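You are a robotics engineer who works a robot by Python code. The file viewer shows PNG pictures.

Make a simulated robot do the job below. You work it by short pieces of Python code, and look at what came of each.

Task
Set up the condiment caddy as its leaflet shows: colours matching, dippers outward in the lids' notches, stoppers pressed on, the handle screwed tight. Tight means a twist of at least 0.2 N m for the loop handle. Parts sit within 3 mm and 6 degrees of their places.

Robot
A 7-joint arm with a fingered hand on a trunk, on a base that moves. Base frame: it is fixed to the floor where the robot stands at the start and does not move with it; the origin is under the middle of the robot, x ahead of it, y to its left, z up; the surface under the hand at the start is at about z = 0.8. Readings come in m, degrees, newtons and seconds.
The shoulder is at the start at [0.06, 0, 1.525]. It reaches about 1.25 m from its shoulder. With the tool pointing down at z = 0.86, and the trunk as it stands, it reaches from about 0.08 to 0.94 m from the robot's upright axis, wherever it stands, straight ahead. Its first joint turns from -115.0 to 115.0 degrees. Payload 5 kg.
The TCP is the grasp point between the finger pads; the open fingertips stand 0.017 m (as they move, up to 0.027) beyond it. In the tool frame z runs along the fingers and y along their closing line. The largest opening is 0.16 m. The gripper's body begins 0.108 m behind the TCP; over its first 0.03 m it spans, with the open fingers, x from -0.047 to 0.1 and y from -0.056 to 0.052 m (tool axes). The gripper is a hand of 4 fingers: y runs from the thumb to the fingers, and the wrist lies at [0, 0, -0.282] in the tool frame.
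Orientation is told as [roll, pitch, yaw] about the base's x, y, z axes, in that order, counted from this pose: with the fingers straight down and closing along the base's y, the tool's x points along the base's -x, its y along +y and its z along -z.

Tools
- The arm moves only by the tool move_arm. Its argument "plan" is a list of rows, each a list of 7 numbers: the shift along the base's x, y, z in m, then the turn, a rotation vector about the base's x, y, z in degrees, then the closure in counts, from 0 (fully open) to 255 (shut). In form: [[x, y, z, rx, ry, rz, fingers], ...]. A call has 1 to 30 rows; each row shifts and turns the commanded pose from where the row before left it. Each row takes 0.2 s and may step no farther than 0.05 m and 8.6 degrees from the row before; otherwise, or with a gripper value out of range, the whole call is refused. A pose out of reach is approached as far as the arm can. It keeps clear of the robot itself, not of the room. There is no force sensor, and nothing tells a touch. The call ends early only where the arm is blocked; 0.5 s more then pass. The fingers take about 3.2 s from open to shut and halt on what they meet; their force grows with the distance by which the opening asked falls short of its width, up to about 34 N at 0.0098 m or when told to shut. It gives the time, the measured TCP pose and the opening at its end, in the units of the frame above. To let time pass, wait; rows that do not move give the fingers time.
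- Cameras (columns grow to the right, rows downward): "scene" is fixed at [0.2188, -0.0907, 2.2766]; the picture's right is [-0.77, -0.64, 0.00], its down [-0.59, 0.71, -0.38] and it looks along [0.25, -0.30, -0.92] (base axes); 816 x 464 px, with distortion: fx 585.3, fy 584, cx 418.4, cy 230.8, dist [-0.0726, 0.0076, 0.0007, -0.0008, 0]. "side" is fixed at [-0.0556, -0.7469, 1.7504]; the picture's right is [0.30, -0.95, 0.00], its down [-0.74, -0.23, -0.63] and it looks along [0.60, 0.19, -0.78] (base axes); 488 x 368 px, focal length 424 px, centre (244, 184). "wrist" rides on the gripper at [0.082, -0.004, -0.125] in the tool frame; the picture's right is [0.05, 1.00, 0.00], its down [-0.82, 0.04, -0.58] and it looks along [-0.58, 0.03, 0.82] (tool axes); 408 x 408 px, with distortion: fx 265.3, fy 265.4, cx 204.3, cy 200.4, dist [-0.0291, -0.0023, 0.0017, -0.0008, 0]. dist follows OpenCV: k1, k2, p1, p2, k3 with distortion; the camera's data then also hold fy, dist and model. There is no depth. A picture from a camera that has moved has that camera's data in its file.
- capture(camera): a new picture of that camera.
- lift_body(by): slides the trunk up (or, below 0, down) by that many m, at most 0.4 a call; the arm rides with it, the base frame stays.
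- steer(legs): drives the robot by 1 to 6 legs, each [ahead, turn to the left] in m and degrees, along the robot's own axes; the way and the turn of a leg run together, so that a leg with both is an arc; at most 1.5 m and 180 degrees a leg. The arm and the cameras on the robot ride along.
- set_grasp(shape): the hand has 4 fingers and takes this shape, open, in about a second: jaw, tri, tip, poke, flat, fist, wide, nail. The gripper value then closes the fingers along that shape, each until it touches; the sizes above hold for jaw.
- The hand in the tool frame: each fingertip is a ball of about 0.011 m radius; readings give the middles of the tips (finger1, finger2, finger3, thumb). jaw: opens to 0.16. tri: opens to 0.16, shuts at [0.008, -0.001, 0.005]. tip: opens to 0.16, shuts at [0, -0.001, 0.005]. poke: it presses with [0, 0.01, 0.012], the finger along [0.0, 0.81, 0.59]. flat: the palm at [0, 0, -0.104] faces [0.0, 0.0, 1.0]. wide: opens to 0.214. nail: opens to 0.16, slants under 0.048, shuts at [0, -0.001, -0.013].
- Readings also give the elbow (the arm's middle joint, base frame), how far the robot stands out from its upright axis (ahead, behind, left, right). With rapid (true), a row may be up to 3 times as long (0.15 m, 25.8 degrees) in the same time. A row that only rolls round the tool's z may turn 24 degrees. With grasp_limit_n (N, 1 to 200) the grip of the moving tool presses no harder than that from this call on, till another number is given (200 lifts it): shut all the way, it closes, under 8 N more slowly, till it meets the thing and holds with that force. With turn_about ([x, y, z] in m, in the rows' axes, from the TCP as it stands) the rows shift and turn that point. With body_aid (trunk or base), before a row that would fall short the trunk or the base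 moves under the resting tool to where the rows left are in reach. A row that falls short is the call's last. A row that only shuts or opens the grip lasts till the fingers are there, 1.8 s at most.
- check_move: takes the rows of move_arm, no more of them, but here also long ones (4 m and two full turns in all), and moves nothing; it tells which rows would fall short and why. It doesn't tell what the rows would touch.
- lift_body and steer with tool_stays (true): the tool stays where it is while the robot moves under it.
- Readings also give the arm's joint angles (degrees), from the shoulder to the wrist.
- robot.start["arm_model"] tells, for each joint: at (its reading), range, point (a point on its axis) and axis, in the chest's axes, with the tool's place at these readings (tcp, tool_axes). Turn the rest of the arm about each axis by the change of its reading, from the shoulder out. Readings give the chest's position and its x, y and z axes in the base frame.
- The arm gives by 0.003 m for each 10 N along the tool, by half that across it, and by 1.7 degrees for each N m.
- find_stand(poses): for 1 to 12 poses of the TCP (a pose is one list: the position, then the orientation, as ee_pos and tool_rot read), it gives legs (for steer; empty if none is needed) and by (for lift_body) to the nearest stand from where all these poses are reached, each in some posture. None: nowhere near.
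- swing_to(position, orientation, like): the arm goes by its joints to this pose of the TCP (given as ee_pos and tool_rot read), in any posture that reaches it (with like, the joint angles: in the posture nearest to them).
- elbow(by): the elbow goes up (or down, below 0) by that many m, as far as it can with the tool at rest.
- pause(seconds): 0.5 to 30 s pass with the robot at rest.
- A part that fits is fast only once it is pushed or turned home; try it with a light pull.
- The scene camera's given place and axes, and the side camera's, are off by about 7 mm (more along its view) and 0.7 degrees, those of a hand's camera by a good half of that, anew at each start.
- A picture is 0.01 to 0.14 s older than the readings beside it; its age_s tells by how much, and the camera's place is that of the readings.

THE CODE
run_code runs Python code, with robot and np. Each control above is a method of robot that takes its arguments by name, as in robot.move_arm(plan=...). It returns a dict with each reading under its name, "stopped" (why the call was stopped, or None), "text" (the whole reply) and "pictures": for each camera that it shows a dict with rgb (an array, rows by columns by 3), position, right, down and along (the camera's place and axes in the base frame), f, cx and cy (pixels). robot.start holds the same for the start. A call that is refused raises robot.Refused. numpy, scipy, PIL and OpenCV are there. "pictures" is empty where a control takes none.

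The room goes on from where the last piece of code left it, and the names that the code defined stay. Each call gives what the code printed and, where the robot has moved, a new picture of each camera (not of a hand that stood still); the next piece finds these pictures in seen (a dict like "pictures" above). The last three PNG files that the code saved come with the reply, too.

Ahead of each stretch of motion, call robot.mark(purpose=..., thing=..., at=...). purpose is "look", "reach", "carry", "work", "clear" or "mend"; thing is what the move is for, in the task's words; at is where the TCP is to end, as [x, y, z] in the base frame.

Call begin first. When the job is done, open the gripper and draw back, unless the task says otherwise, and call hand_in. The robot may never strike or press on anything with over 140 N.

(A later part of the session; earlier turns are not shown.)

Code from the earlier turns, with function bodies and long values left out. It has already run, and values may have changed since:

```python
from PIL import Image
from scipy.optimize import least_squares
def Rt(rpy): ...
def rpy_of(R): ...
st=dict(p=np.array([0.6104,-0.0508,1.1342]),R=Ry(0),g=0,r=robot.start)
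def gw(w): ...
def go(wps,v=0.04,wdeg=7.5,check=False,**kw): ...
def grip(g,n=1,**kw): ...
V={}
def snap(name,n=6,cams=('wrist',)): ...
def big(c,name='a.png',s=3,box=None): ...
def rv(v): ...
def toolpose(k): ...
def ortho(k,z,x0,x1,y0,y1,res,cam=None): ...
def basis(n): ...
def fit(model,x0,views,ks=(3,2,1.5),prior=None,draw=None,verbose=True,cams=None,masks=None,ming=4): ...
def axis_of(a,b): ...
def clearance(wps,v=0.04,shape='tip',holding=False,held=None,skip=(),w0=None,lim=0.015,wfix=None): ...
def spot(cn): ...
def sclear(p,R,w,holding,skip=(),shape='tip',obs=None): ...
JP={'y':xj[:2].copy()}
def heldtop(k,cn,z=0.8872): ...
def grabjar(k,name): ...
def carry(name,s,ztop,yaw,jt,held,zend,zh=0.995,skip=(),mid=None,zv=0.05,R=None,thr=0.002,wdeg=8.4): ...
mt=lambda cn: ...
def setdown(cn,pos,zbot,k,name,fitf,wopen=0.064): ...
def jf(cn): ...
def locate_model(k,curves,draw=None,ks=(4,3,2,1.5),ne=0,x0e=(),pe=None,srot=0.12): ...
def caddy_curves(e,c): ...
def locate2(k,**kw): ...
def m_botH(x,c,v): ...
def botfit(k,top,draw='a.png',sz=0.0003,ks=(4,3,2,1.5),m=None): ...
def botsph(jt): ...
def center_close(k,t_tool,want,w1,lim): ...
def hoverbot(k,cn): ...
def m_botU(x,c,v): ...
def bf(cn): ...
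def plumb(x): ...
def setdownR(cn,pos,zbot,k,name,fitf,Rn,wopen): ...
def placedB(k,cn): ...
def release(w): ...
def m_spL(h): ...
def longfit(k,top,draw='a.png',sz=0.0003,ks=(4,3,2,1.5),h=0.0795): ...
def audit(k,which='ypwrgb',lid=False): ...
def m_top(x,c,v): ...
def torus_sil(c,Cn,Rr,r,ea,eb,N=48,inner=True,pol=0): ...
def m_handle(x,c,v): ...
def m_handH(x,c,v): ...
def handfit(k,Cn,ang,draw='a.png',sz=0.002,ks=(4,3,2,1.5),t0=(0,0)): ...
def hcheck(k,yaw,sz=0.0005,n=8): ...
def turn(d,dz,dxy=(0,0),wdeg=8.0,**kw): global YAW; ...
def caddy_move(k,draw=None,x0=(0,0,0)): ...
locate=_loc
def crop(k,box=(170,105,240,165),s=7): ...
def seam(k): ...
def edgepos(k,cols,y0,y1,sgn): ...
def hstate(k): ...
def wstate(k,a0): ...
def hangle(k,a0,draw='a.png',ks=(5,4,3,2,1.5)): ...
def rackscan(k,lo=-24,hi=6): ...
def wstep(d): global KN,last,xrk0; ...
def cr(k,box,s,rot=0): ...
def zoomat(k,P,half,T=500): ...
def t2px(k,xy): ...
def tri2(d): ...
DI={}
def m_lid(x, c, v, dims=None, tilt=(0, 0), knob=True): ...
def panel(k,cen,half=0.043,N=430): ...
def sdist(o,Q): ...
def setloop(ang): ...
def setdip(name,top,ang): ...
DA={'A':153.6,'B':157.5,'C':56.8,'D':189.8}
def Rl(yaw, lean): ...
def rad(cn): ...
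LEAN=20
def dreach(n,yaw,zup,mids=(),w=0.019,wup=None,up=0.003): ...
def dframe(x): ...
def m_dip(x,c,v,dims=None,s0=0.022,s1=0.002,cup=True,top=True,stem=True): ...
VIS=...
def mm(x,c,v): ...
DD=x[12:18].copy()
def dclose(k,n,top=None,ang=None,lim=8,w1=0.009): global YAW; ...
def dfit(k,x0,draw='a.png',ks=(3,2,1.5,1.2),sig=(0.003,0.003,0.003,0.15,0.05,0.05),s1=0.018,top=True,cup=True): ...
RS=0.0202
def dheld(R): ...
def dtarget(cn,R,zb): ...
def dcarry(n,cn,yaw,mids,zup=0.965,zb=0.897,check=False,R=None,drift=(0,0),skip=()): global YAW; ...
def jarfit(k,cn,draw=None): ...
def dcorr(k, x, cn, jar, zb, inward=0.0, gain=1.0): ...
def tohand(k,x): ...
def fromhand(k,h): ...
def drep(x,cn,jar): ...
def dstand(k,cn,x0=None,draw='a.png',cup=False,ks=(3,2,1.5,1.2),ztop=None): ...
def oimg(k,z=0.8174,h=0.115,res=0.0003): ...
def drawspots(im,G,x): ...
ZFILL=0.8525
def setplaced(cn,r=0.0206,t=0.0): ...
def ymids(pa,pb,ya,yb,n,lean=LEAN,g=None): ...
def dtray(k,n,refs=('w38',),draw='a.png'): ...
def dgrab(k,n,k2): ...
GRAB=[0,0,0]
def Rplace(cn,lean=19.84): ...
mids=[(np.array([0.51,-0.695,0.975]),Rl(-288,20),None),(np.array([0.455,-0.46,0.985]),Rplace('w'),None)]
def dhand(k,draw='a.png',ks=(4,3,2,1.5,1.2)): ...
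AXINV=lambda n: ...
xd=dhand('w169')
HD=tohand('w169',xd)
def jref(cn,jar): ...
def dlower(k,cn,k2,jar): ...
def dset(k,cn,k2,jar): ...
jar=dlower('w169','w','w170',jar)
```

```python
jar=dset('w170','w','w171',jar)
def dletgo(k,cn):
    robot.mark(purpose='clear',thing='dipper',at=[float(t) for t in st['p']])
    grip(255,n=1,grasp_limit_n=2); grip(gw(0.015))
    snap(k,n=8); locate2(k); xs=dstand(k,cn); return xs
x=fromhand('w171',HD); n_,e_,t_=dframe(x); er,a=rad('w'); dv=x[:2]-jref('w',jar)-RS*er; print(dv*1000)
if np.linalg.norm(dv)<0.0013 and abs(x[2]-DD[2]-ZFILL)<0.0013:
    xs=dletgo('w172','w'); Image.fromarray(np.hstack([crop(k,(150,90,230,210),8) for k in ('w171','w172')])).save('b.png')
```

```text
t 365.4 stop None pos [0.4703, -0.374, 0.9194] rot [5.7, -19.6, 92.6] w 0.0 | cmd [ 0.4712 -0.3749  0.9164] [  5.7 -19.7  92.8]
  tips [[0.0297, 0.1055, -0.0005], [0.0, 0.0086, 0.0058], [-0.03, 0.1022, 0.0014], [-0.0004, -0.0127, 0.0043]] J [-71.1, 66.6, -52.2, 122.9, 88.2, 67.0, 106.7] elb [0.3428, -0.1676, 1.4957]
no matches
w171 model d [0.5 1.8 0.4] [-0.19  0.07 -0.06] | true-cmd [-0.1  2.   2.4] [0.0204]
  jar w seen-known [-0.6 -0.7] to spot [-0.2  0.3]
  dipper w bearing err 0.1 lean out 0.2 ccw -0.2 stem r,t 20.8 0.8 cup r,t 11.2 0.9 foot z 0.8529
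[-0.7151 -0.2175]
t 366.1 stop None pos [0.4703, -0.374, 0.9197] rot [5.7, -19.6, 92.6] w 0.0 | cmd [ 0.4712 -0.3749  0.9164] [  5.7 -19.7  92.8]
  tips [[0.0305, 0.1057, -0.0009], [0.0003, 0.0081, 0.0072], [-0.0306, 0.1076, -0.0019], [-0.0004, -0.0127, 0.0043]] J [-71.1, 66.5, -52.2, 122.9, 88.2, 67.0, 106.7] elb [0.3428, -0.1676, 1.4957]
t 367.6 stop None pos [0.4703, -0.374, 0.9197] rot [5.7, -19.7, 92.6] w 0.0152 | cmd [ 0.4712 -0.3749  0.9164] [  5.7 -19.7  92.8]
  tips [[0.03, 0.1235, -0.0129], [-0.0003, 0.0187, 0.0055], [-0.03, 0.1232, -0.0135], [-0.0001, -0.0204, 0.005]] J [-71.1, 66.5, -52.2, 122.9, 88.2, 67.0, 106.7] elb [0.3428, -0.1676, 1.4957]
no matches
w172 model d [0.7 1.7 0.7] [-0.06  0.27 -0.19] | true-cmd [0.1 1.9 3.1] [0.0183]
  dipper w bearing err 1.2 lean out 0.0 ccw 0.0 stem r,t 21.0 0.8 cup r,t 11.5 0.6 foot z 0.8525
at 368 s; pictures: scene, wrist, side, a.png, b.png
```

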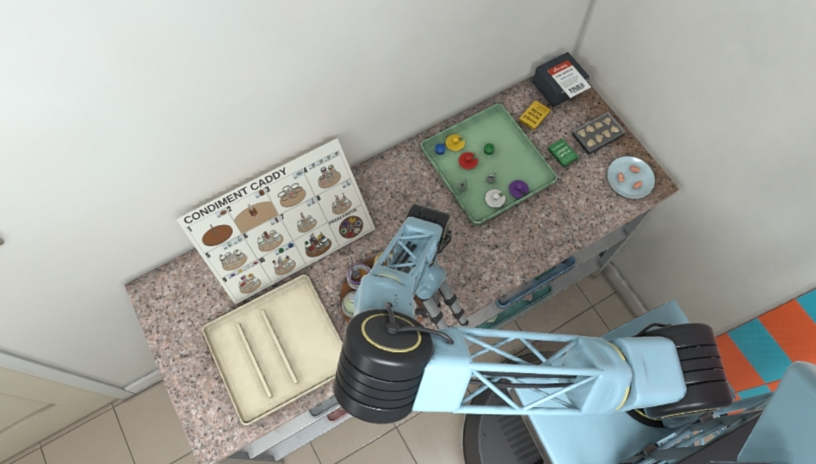

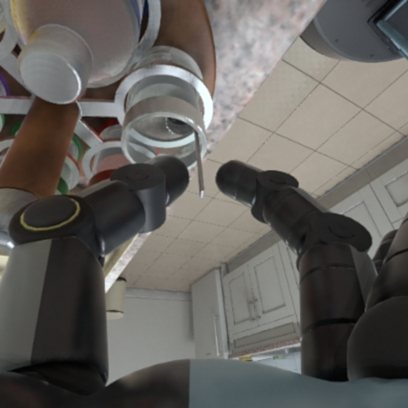

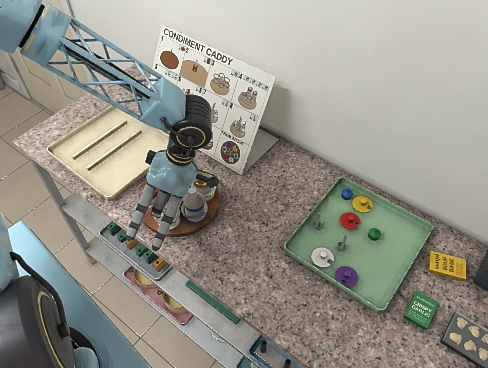

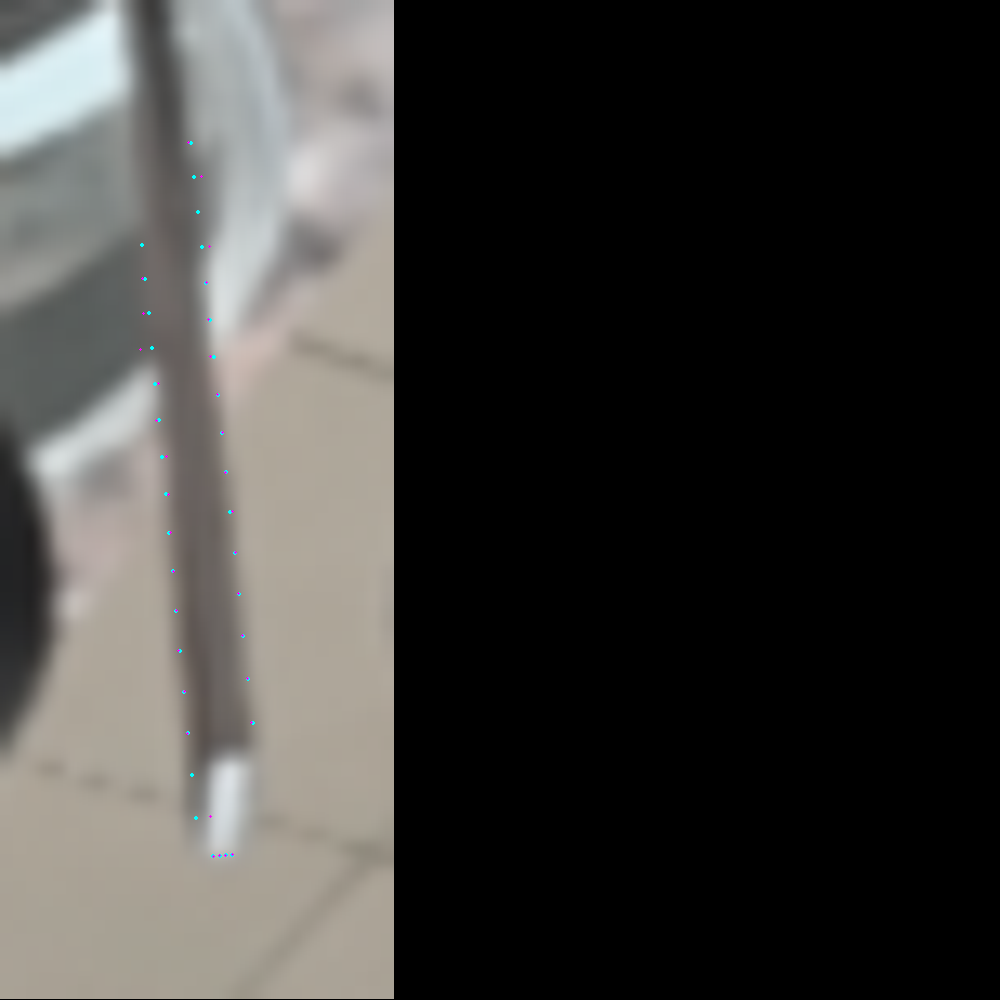

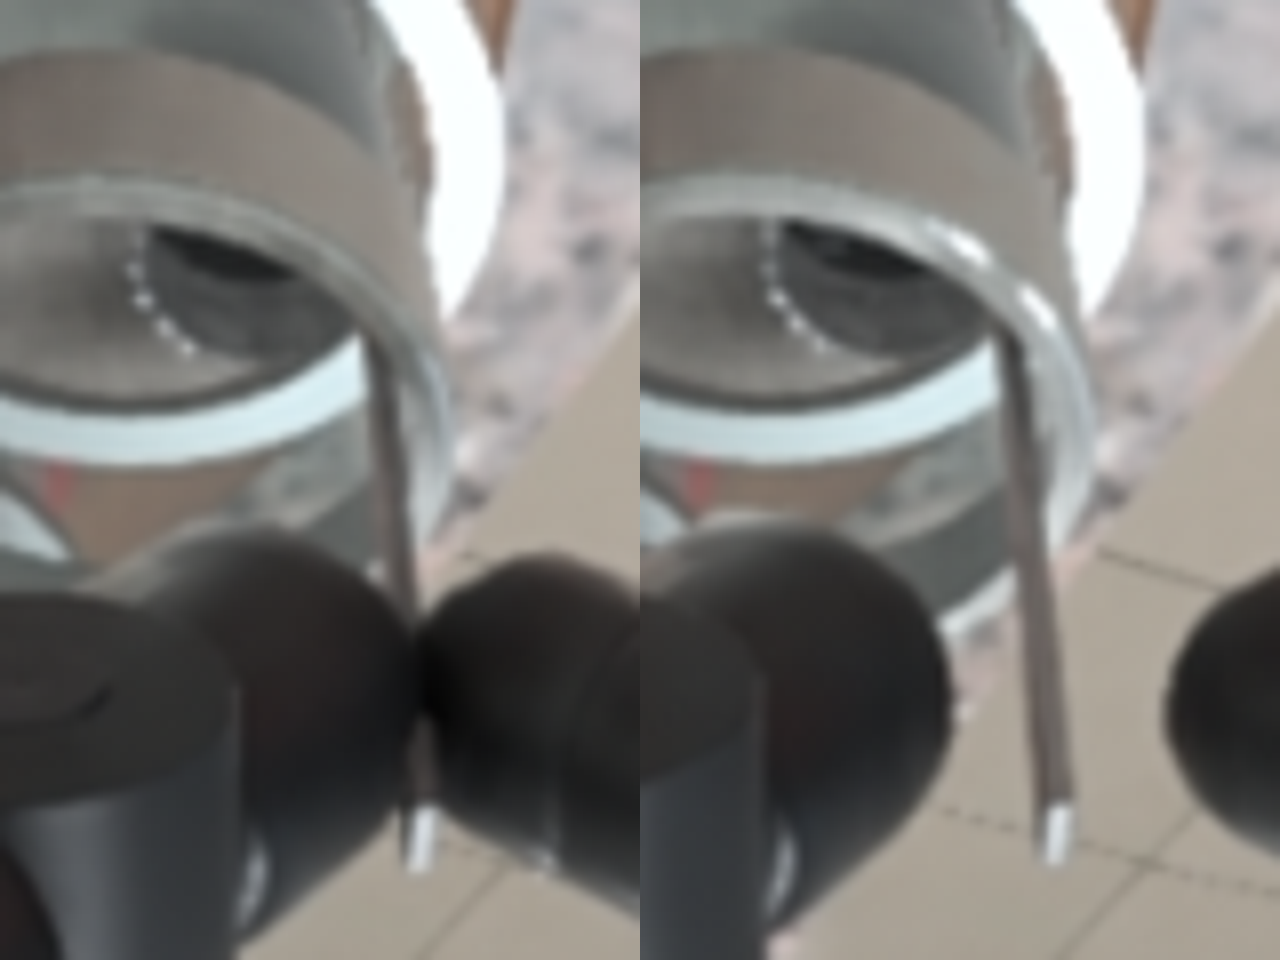

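```python
JP['w']=(JP['w']+jar)/2; setplaced('w',0.0206,0.0005)
def Rplace(cn,lean=None,skew=0.11):
    lean=LEAN if lean is None else lean
    M=rv([skew,0,0]); n=M@(Rl(0,lean).T@[0,0,1]); e=M@[0,1,0]; er=np.r_[rad(cn)[0],0]
    return np.stack([er,np.cross([0,0,1],er),[0,0,1]],1)@np.stack([e,np.cross(n,e),n],1).T
print(rpy_of(Rplace('w',20)))
for lean in (20,24,27,30):
    print(lean,[[ (round(float(c[0])*1000,1),c[1]) for c in (sclear(dtarget(cn,Rplace(cn,lean),z),Rplace(cn,lean),0.015,'both') for z in (ZFILL,0.87,0.89))] for cn in 'yr'])
LEAN=27
mids=[(np.array([0.465,-0.40,0.985]),Rl(-272,22),gw(0.019)),(np.array([0.475,-0.50,0.99]),Rl(-278,24),None)]
wp,vv=dreach('A',DA['A']-450,0.955,mids=mids)
c=clearance(wp,vv); go(wp,vv,wdeg=8.4,check=True)
for cn in 'yr':
    R=Rplace(cn); print(robot.find_stand(poses=[[*map(float,dtarget(cn,R,ZFILL)),*map(float,rpy_of(R))]]))
```

```text
[  6.3025 -20.      92.4924]
20 [[(3.6, 'loop'), (3.7, 'loop'), (7.1, 'loop')], [(2.3, 'loop'), (2.4, 'loop'), (5.9, 'loop')]]
24 [[(7.0, 'loop'), (7.0, 'loop'), (9.5, 'loop')], [(5.7, 'loop'), (5.6, 'loop'), (8.2, 'loop')]]
27 [[(9.5, 'loop'), (9.3, 'loop'), (11.2, 'loop')], [(8.1, 'loop'), (8.0, 'loop'), (9.9, 'loop')]]
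30 [[(11.9, 'loop'), (11.3, 'loop'), (12.8, 'loop')], [(10.6, 'loop'), (10.0, 'loop'), (11.6, 'loop')]]
rows 19 clear: {'jw': (12.2, 0, [0.0, -0.02, 0.004]), 'nut': (13.8, 0, [0.0, -0.054, -0.056]), 'dA': (8.1, 18, [0.0, -0.022, 0.004]), 'Dw': (5.2, 0, [0.0, -0.02, 0.004])}
19 every row is in reach
fingertips at the last pose, as now bent (base frame): [[0.46, -0.738, 0.873], [0.571, -0.74, 0.87], [0.478, -0.687, 0.9], [0.606, -0.754, 0.871]]
{'stopped': None, 'text': 'legs: []\nby: 0.0', 'legs': [], 'by': 0.0, 'pictures': {}}
{'stopped': None, 'text': 'legs: []\nby: 0.0', 'legs': [], 'by': 0.0, 'pictures': {}}
at 368 s; pictures: scene, wrist, side
```

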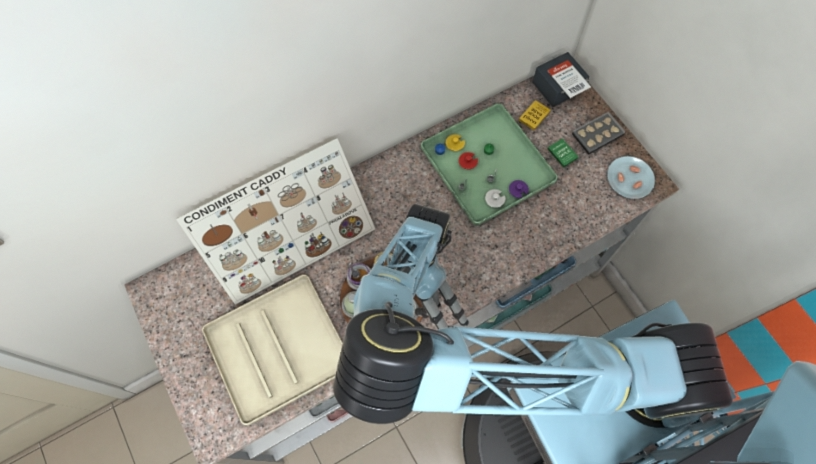

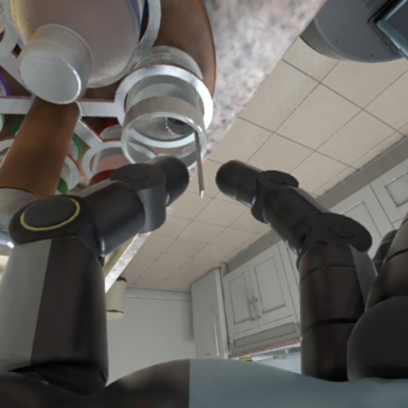

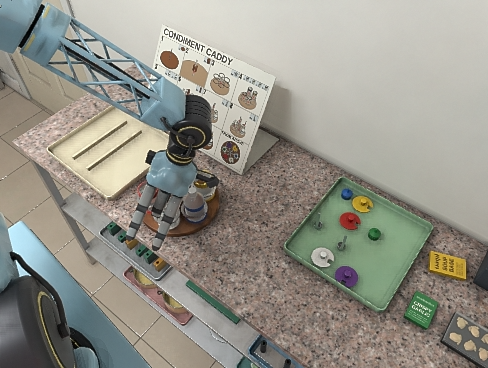

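```python
go(wp,vv,wdeg=8.4); YAW=DA['A']-450
snap('w173',n=8); locate2('w173'); VIS['w167']={'A':(1,1,1),'B':(1,1,1)}; dtray('w173','A',refs=('w161','w38','w167'))
```

```text
t 371.8 stop None pos [0.5849, -0.751, 0.875] rot [0.1, -26.9, 69.9] w 0.0192 | cmd [ 0.5869 -0.7501  0.8716] [  0. -27.  70.]
  tips [[0.0294, 0.1245, -0.0152], [-0.0004, 0.0204, 0.0057], [-0.0295, 0.1248, -0.0151], [0.0, -0.0224, 0.0045]] J [-27.5, 78.7, -53.5, 95.3, 90.1, 78.6, 108.4] elb [0.4856, -0.4985, 1.3965]
w173 n 160 mad mm 0.06 d [ 2.3 -0.7 -0.3] [-0.01  0.03 -0.19] sd [0.14 0.07 0.05] | true-cmd [-1.   0.6  3.3] [ 0.06  0.16 -0.06]
A moved [-0.  0.] bearing 158.3 (was 160.0) | this view alone [-0.  -0.1] 157.9
at 372 s; pictures: scene, wrist, side, a.png
```

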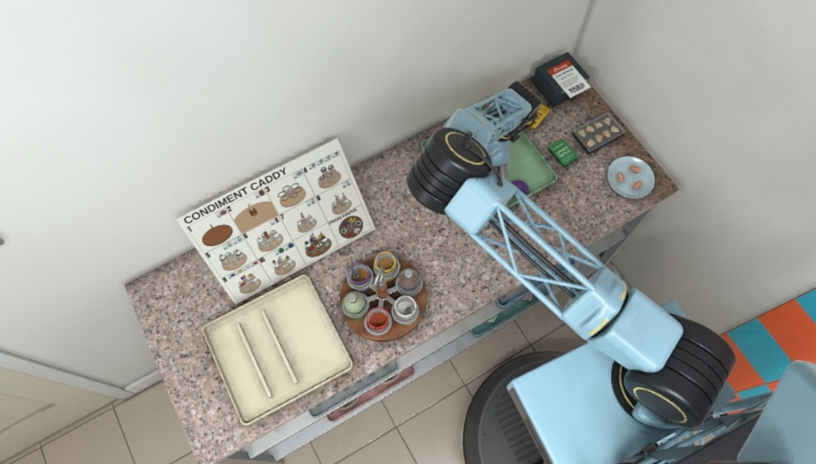

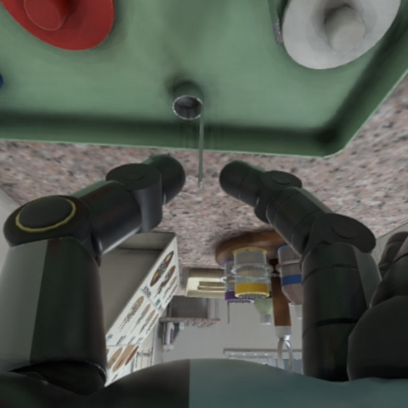

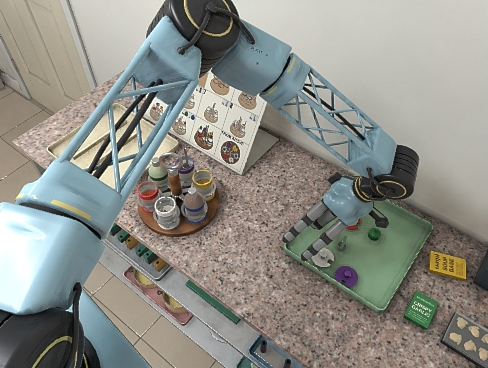

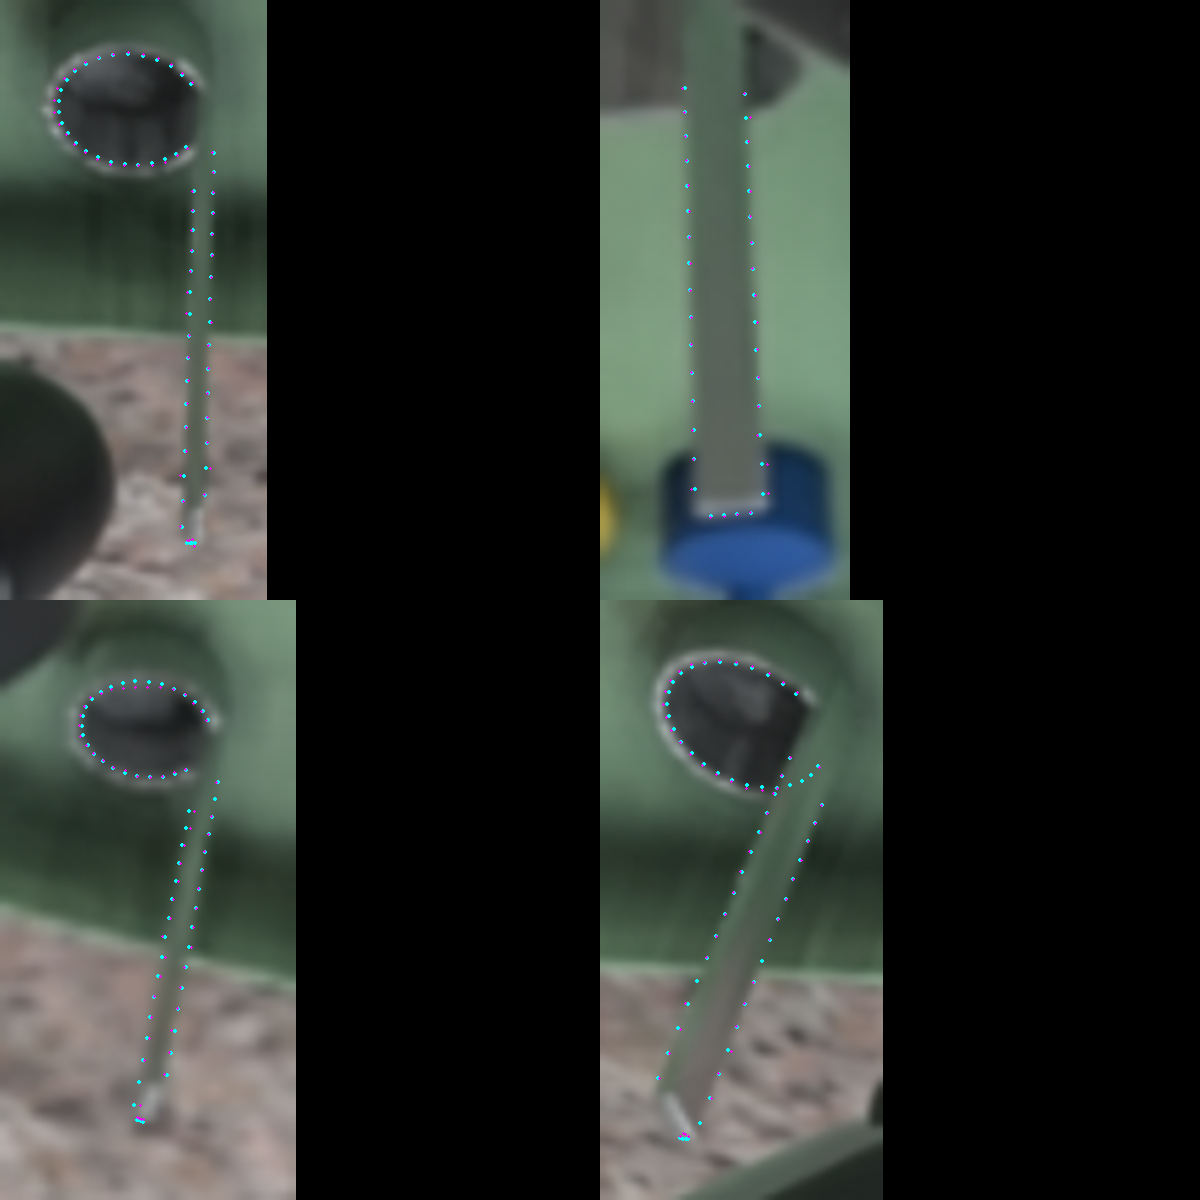

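```python
dgrab('w173','A','w174')
mids=[(np.array([0.595,-0.70,0.975]),Rl(-265,27),None),(np.array([0.625,-0.50,0.985]),Rl(-165,27),None)]
if dcarry('A','y',rad('y')[1]-450,mids,R=Rplace('y'),zb=0.893):
    snap('w175',n=8); locate2('w175'); big(V['w175'],'b.png',6,(120,60,290,230))
    xd=dhand('w175'); jar=jarfit('w175','y'); drep(xd,'y',jar); HD=tohand('w175',xd)
```

```text
corr [ 1.  -0.6 -6.3] -1.6
t 372.7 stop None pos [0.5872, -0.7503, 0.8683] rot [0.2, -27.1, 68.2] w 0.0097 | cmd [ 0.5879 -0.7507  0.8653] [  0.  -27.   68.4]
  tips [[0.0296, 0.1238, -0.014], [-0.0005, 0.0148, 0.0054], [-0.029, 0.12, -0.011], [0.0004, -0.0168, 0.0044]] J [-27.3, 79.0, -52.8, 95.3, 91.0, 77.8, 109.4] elb [0.4819, -0.4999, 1.3923]
t 373.6 stop None pos [0.5872, -0.7503, 0.8685] rot [0.1, -27.0, 68.3] w 0.0001 | cmd [ 0.5879 -0.7507  0.8653] [  0.  -27.   68.4]
  tips [[0.0306, 0.1216, -0.0131], [0.0002, 0.0101, 0.0058], [-0.0303, 0.1177, -0.0093], [0.0004, -0.0112, 0.0039]] J [-27.3, 78.9, -52.9, 95.3, 91.0, 77.8, 109.4] elb [0.4817, -0.4995, 1.3952]
w174 n 132 mad mm 0.05 d [ 1.6 -0.5  0.2] [-0.07 -0.   -0.12] sd [0.14 0.07 0.05] | true-cmd [-0.3  1.4  3.4] [ 0.09  0.11 -0.12]
  gd,e,t [10.5  0.7  0.8]
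rows 27 clear: {'jy': (3.9, 26, [0.023, -0.014, 0.054]), 'loop': (14.1, 26, [0.0, -0.05, -0.056])}
t 379.1 stop None pos [0.6182, -0.4418, 0.961] rot [6.4, -27.0, -147.7] w 0.0001 | cmd [ 0.6169 -0.4425  0.9591] [   6.3  -27.  -147.5]
  tips [[0.0297, 0.0951, 0.005], [0.0, 0.0091, 0.0054], [-0.0305, 0.0947, 0.004], [0.0004, -0.0112, 0.0039]] J [-71.1, 73.1, -55.9, 89.9, 39.6, 65.8, 36.6] elb [0.3569, -0.1566, 1.4464]
w175 n 160 mad mm 0.04 d [-0.9 -0.5  0.3] [-0.01  0.13  0.05] sd [0.1  0.1  0.15] | true-cmd [1.2 1.5 2.2] [-0.17 -0.14 -0.16]
  in hand: skew 4.4 swing -0.0 gd,e,t [10.7  0.5  0.8]
  jar y seen-known [ 0.5 -0.2] to spot [1.  0.6]
  dipper y bearing err 0.7 lean out -1.9 ccw -0.0 stem r,t 21.6 2.5 cup r,t 12.0 2.3 foot z 0.8951
at 379 s; pictures: scene, wrist, side, b.png, a.png
```

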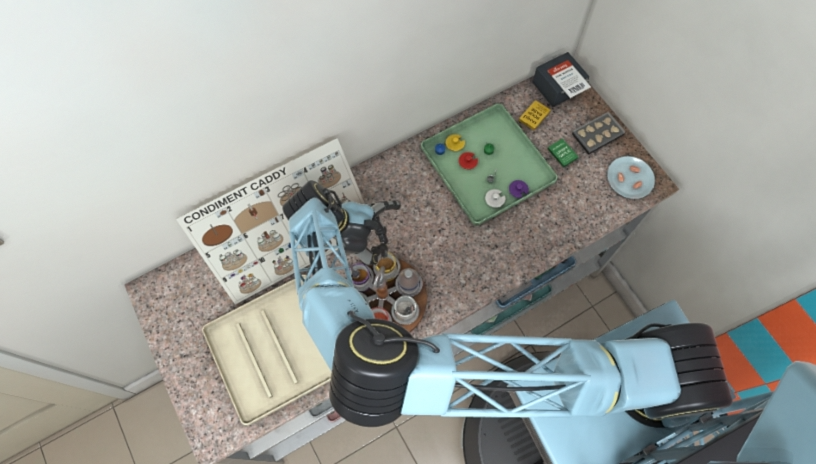

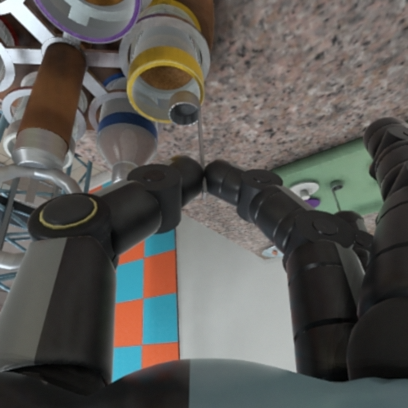

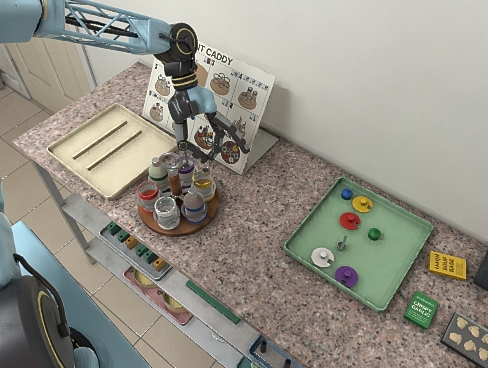

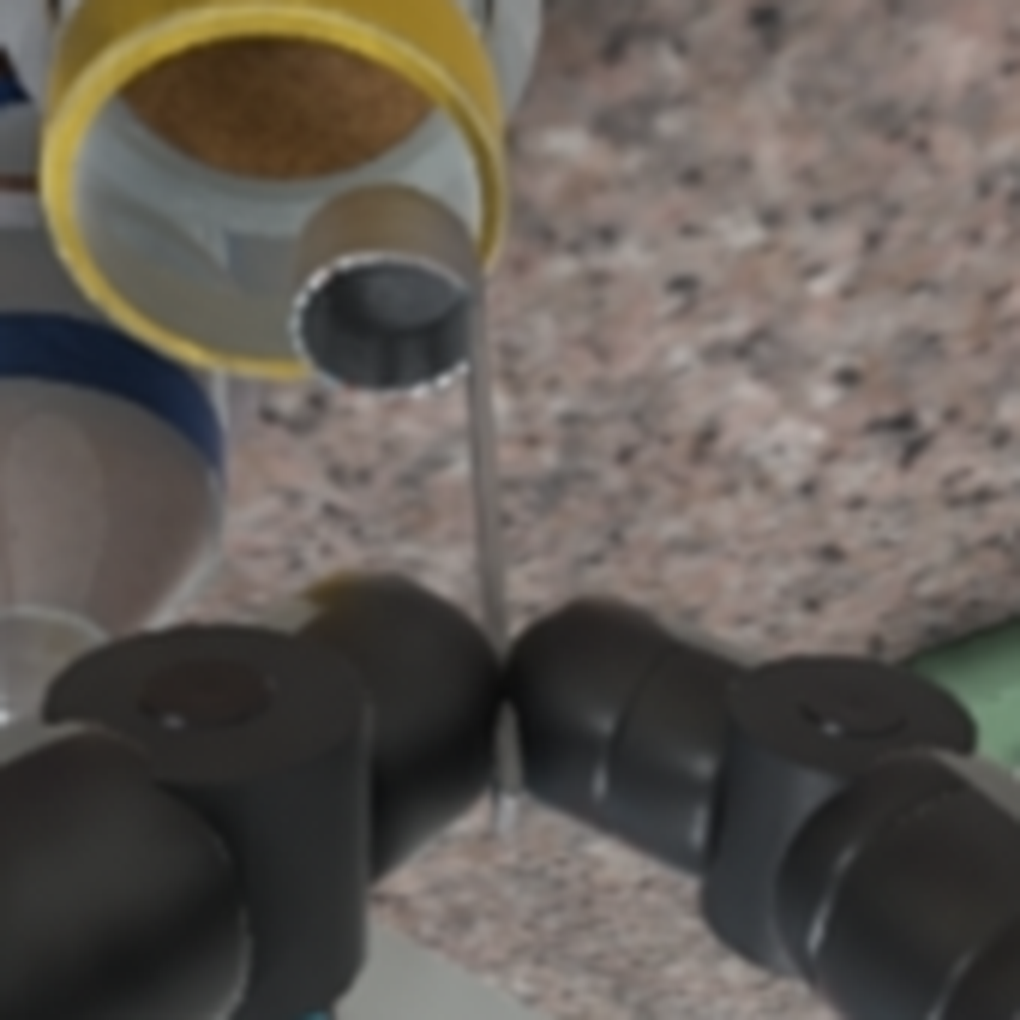

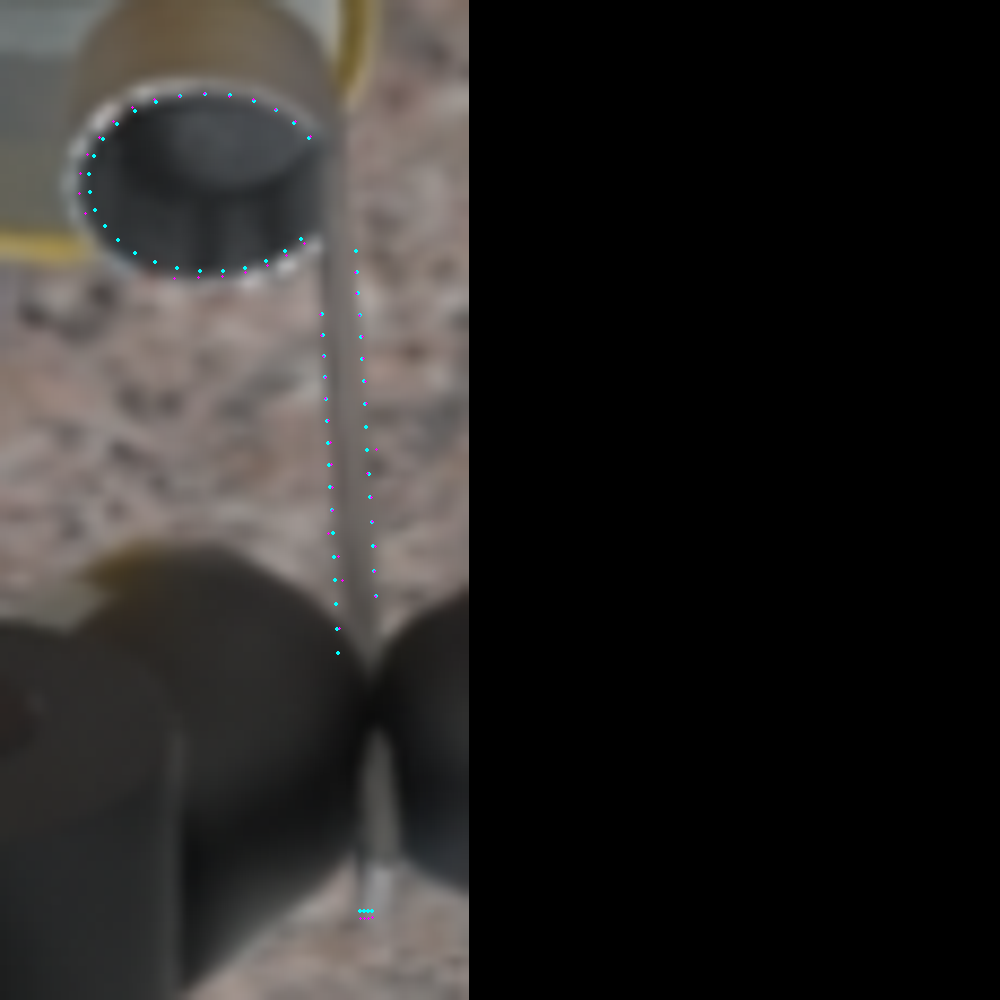

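```python
jar=dlower('w175','y','w176',jar)
x=fromhand('w176',HD); print('foot',x[2]-DD[2])
if x[2]-DD[2]>ZFILL+0.001: jar=dset('w176','y','w177',jar)
```

```text
rows 6 clear: {'loop': (9.1, 4, [0.0, -0.05, -0.056])}
t 380.7 stop None pos [0.614, -0.4435, 0.9229] rot [4.1, -26.8, -147.5] w 0.0001 | cmd [ 0.6144 -0.4438  0.9208] [   4.2  -27.  -147.2]
  tips [[0.0297, 0.0951, 0.005], [0.0, 0.0091, 0.0054], [-0.0305, 0.0947, 0.004], [0.0004, -0.0112, 0.0039]] J [-69.2, 75.3, -53.6, 88.8, 41.8, 65.1, 36.0] elb [0.3709, -0.1674, 1.4252]
w176 n 160 mad mm 0.04 d [-0.1  0.4 -1.4] [-0.05 -0.02 -0.04] sd [0.07 0.11 0.15] | true-cmd [-0.3  2.   2. ] [ 0.05 -0.2  -0.32]
  jar y seen-known [0.6 0.2] to spot [1.  0.9]
  dipper y bearing err -0.2 lean out 0.1 ccw -0.2 stem r,t 17.9 -1.5 cup r,t 8.3 -1.4 foot z 0.8567
foot 0.8567039021275022
t 381.8 stop None pos [0.6166, -0.4441, 0.9199] rot [4.1, -26.8, -147.6] w 0.0001 | cmd [ 0.6167 -0.445   0.9166] [   4.2  -27.  -147.2]
  tips [[0.0297, 0.0951, 0.005], [0.0, 0.0091, 0.0054], [-0.0305, 0.0947, 0.004], [0.0004, -0.0112, 0.0039]] J [-68.8, 75.6, -53.5, 88.1, 41.8, 65.1, 36.1] elb [0.3737, -0.1704, 1.4217]
w177 n 160 mad mm 0.04 d [ 0.   1.9 -0.4] [-0.07  0.05  0.01] sd [0.06 0.1  0.15] | true-cmd [0.6 1.4 2.8] [ 0.03 -0.21 -0.33]
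  jar y seen-known [0.6 0.3] to spot [1.1 1.1]
  dipper y bearing err -0.2 lean out 0.1 ccw -0.2 stem r,t 21.2 0.1 cup r,t 11.6 0.2 foot z 0.8534
at 382 s; pictures: scene, wrist, side, b.png
```

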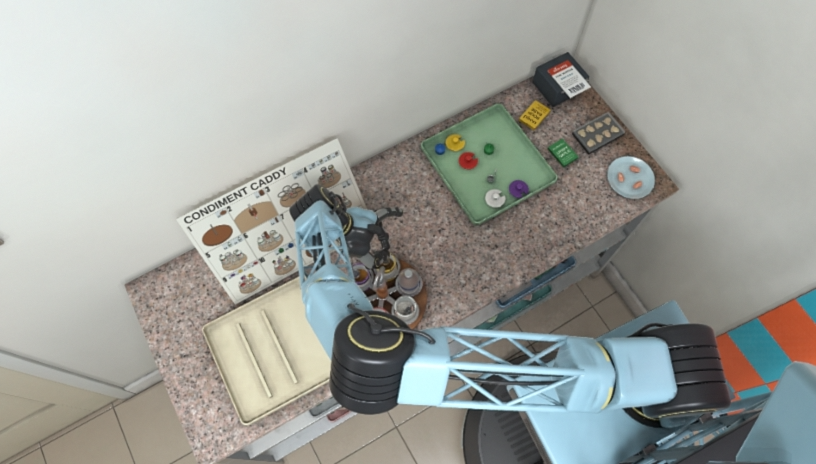

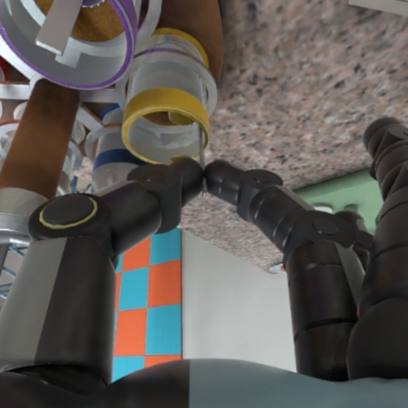

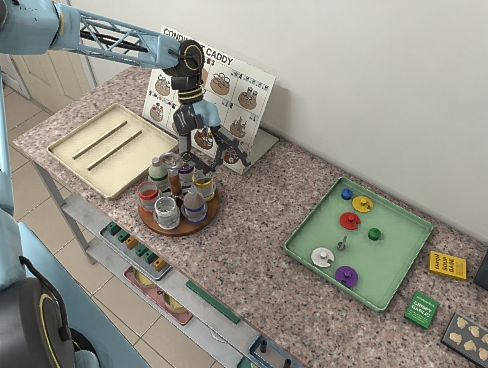

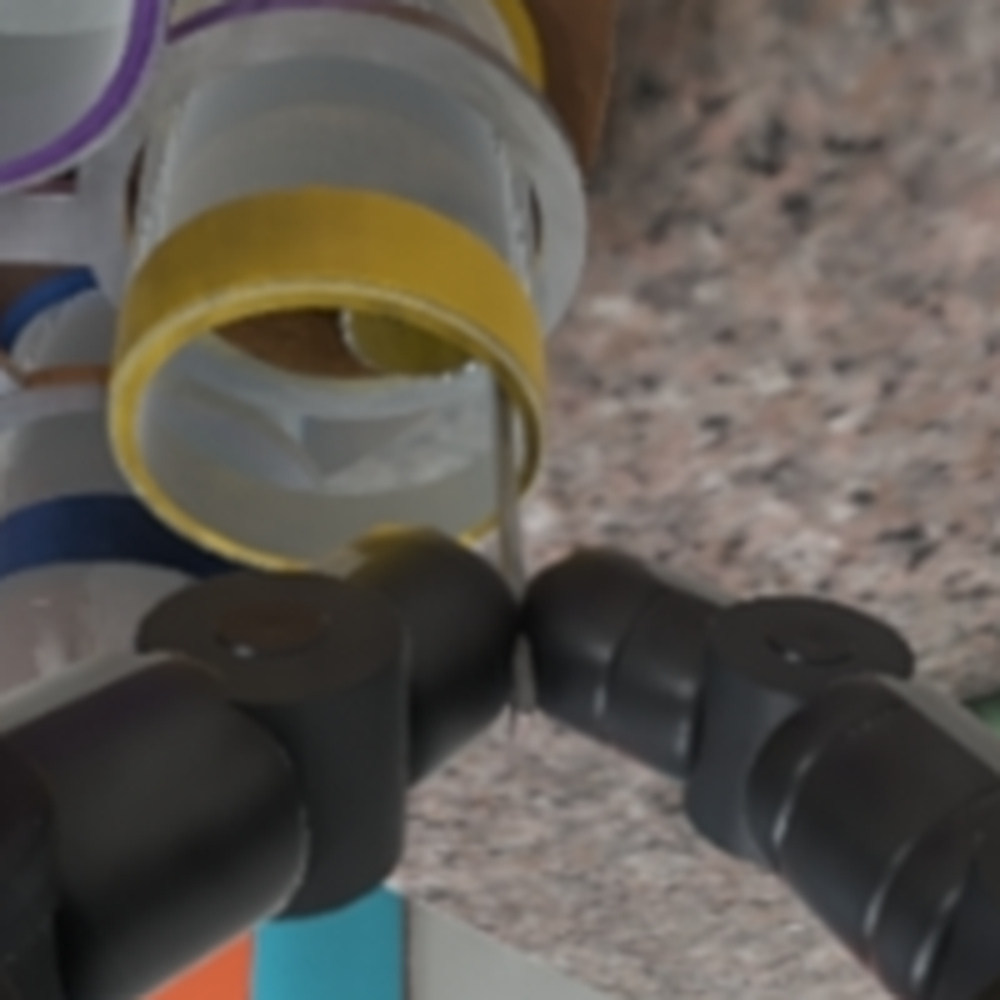

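```python
JP['y']=(JP['y']+jar)/2
xs=dletgo('w178','y'); Image.fromarray(np.hstack([crop(k,(150,90,230,210),8) for k in ('w177','w178')])).save('b.png')
q=fit(lambda q,c,v:m_dip([*q,0,0],c,v,s0=0.036,cup=False),[*(JP['p']+0.0206*rad('p')[0]),ZFILL+DD[2],np.radians(2.5)],['w178','w166'],ks=(5,4,3,2,1.5),ming=2,draw='c.png'); drep(np.r_[q,0,0],'p',JP['p']); jarfit('w178','p')
```

```text
t 382.5 stop None pos [0.6162, -0.443, 0.9193] rot [4.1, -26.8, -147.5] w 0.0001 | cmd [ 0.6167 -0.445   0.9166] [   4.2  -27.  -147.2]
  tips [[0.0302, 0.1005, 0.0024], [0.0001, 0.0098, 0.0062], [-0.0298, 0.1008, 0.0023], [0.0004, -0.0112, 0.0039]] J [-68.8, 75.6, -53.4, 88.1, 41.8, 65.1, 36.2] elb [0.3735, -0.168, 1.4206]
t 384.2 stop None pos [0.6162, -0.443, 0.9194] rot [4.1, -26.8, -147.5] w 0.0132 | cmd [ 0.6167 -0.445   0.9166] [   4.2  -27.  -147.2]
  tips [[0.0299, 0.1247, -0.0143], [-0.0003, 0.018, 0.0069], [-0.0301, 0.1215, -0.0113], [-0.0001, -0.0202, 0.0037]] J [-68.8, 75.6, -53.4, 88.1, 41.8, 65.1, 36.2] elb [0.3735, -0.168, 1.4206]
w178 n 160 mad mm 0.04 d [-0.6  1.2 -0.9] [ 0.05 -0.05 -0.04] sd [0.06 0.1  0.12] | true-cmd [0.4 2.2 2.9] [ 0.02 -0.24 -0.31]
  dipper y bearing err 3.3 lean out 0.0 ccw 0.0 stem r,t 21.5 0.7 cup r,t 12.0 0.1 foot z 0.8525
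x [ 0.6585 -0.3607  0.9256  0.2093] sd(mm) [ 0.05  0.02  0.09 17.46] n 49 mad px 0.23
  dipper p bearing err 9.5 lean out 0.0 ccw 0.0 stem r,t 21.8 0.2 cup r,t 12.5 -1.3 foot z 0.8529
  jar p seen-known [ 0.7 -0.8] to spot [-0.3  0.5]
at 384 s; pictures: scene, wrist, side, a.png, b.png, c.png
```

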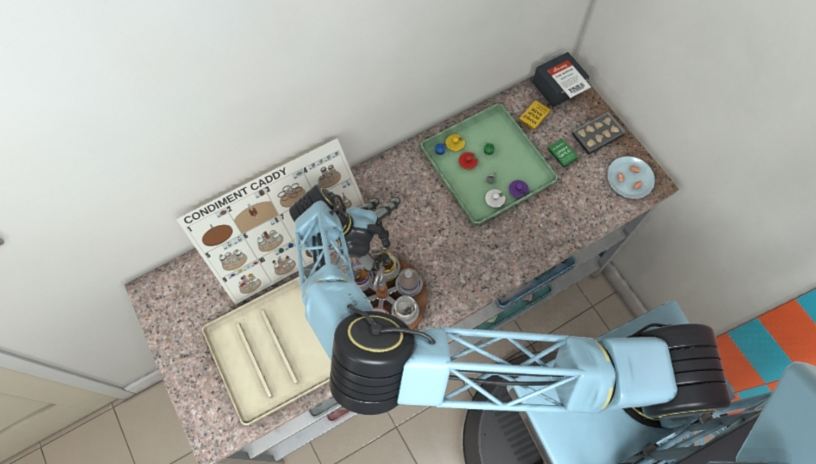

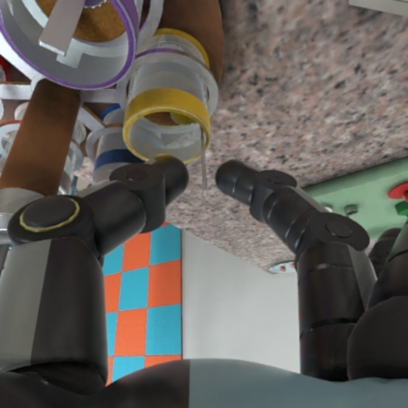

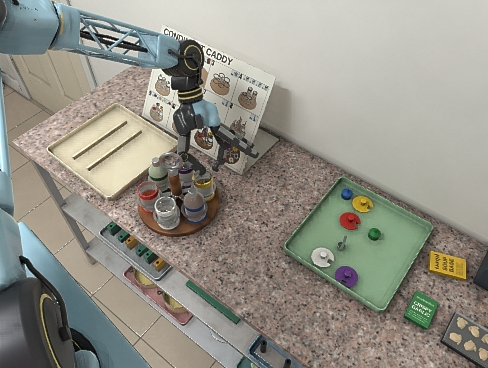

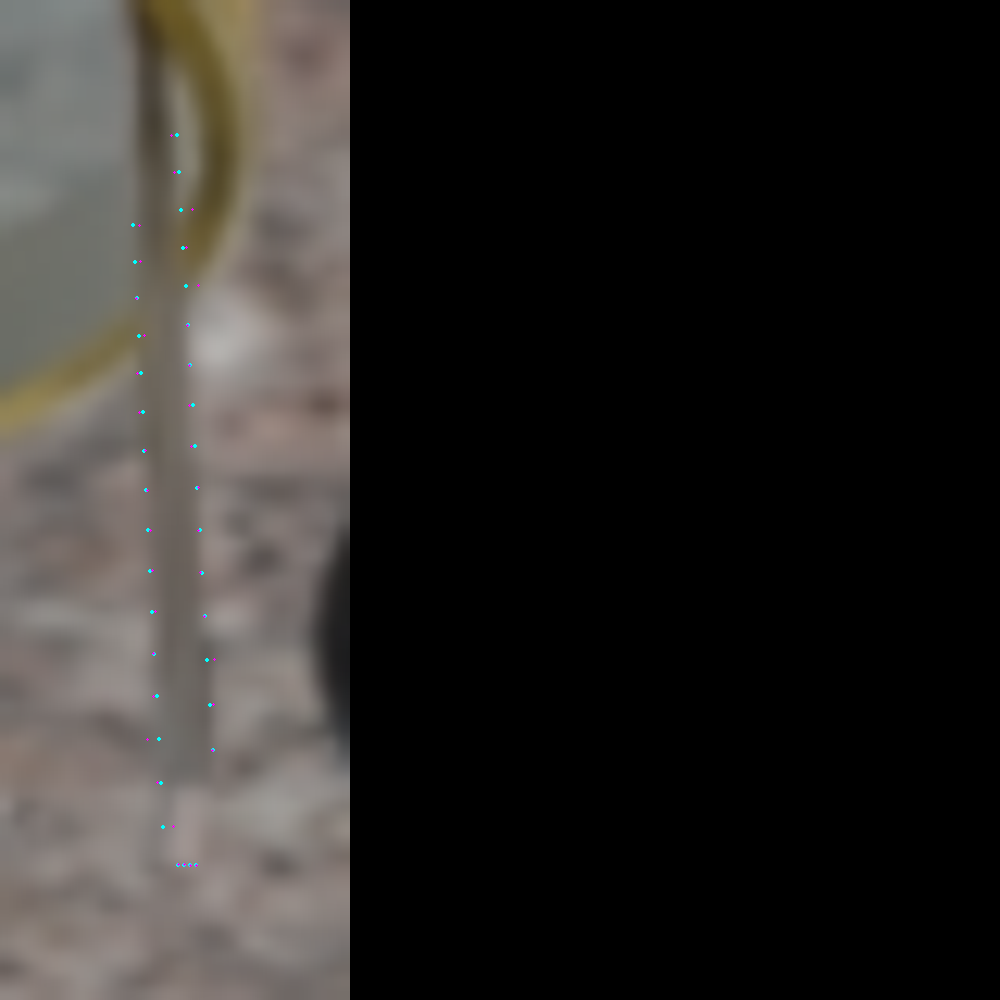

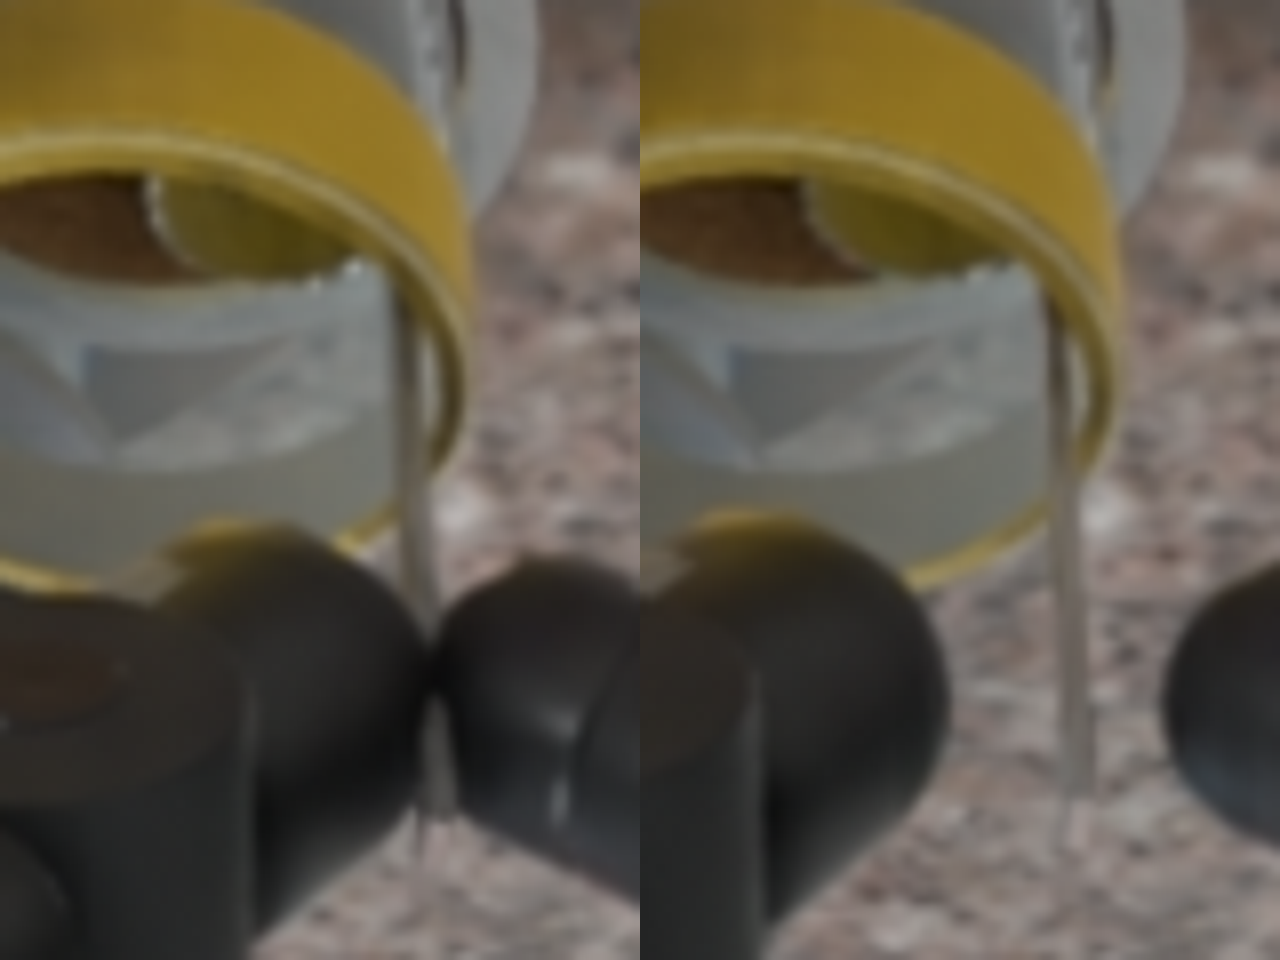

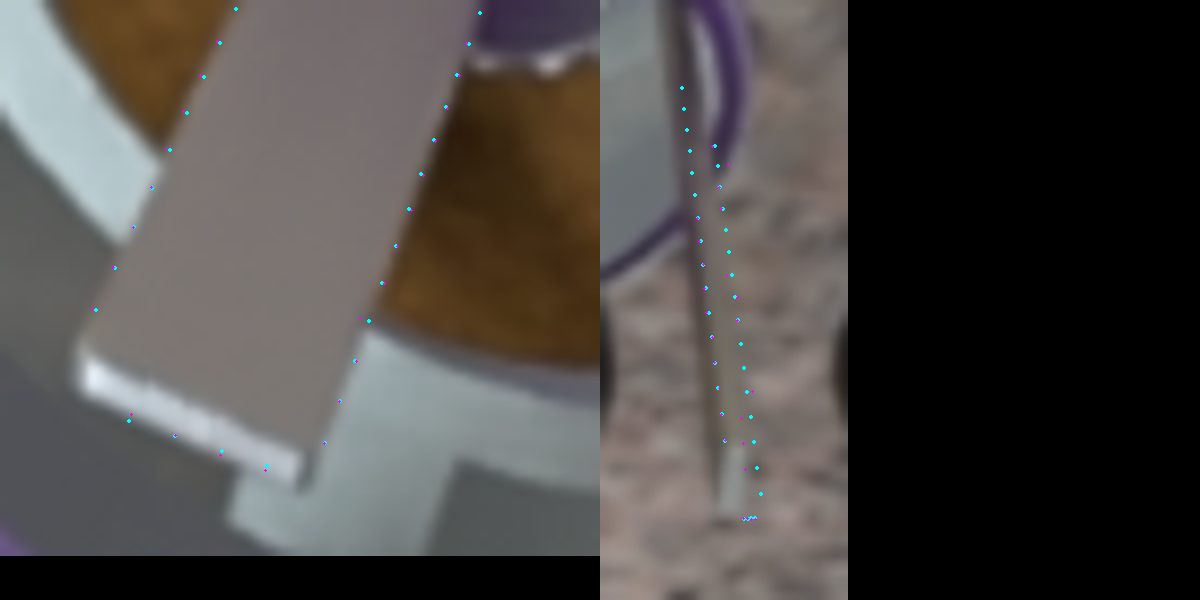

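```python
def topface(k,top,half=0.008,res=0.00002,name='a.png'):
    im,G=ortho(k,top[2],top[0]-half,top[0]+half,top[1]-half,top[1]+half,res); Image.fromarray(np.clip(im,0,255).astype(np.uint8)).save(name); return im,G
im,G=topface('w178',[0.6582,-0.3607,0.9253])
g=im.mean(2); m=g>0.5*(g.max()+np.median(g)); import scipy.ndimage as ndi
lab,nl=ndi.label(m); i=lab[np.unravel_index(np.argmax(g*(np.linalg.norm(G[...,:2]-[0.6582,-0.3607],axis=2)<0.004)),g.shape)]
Q=G[lab==i][:,:2]; w,v=np.linalg.eigh(np.cov(Q.T)); print(Q.mean(0),np.sqrt(12*w),np.degrees(np.arctan(v[1,0]/v[0,0])))
```

```text
[ 0.6579 -0.3605] [0.001  0.0061] 2.3440243783852996
at 384 s; pictures: a.png
```

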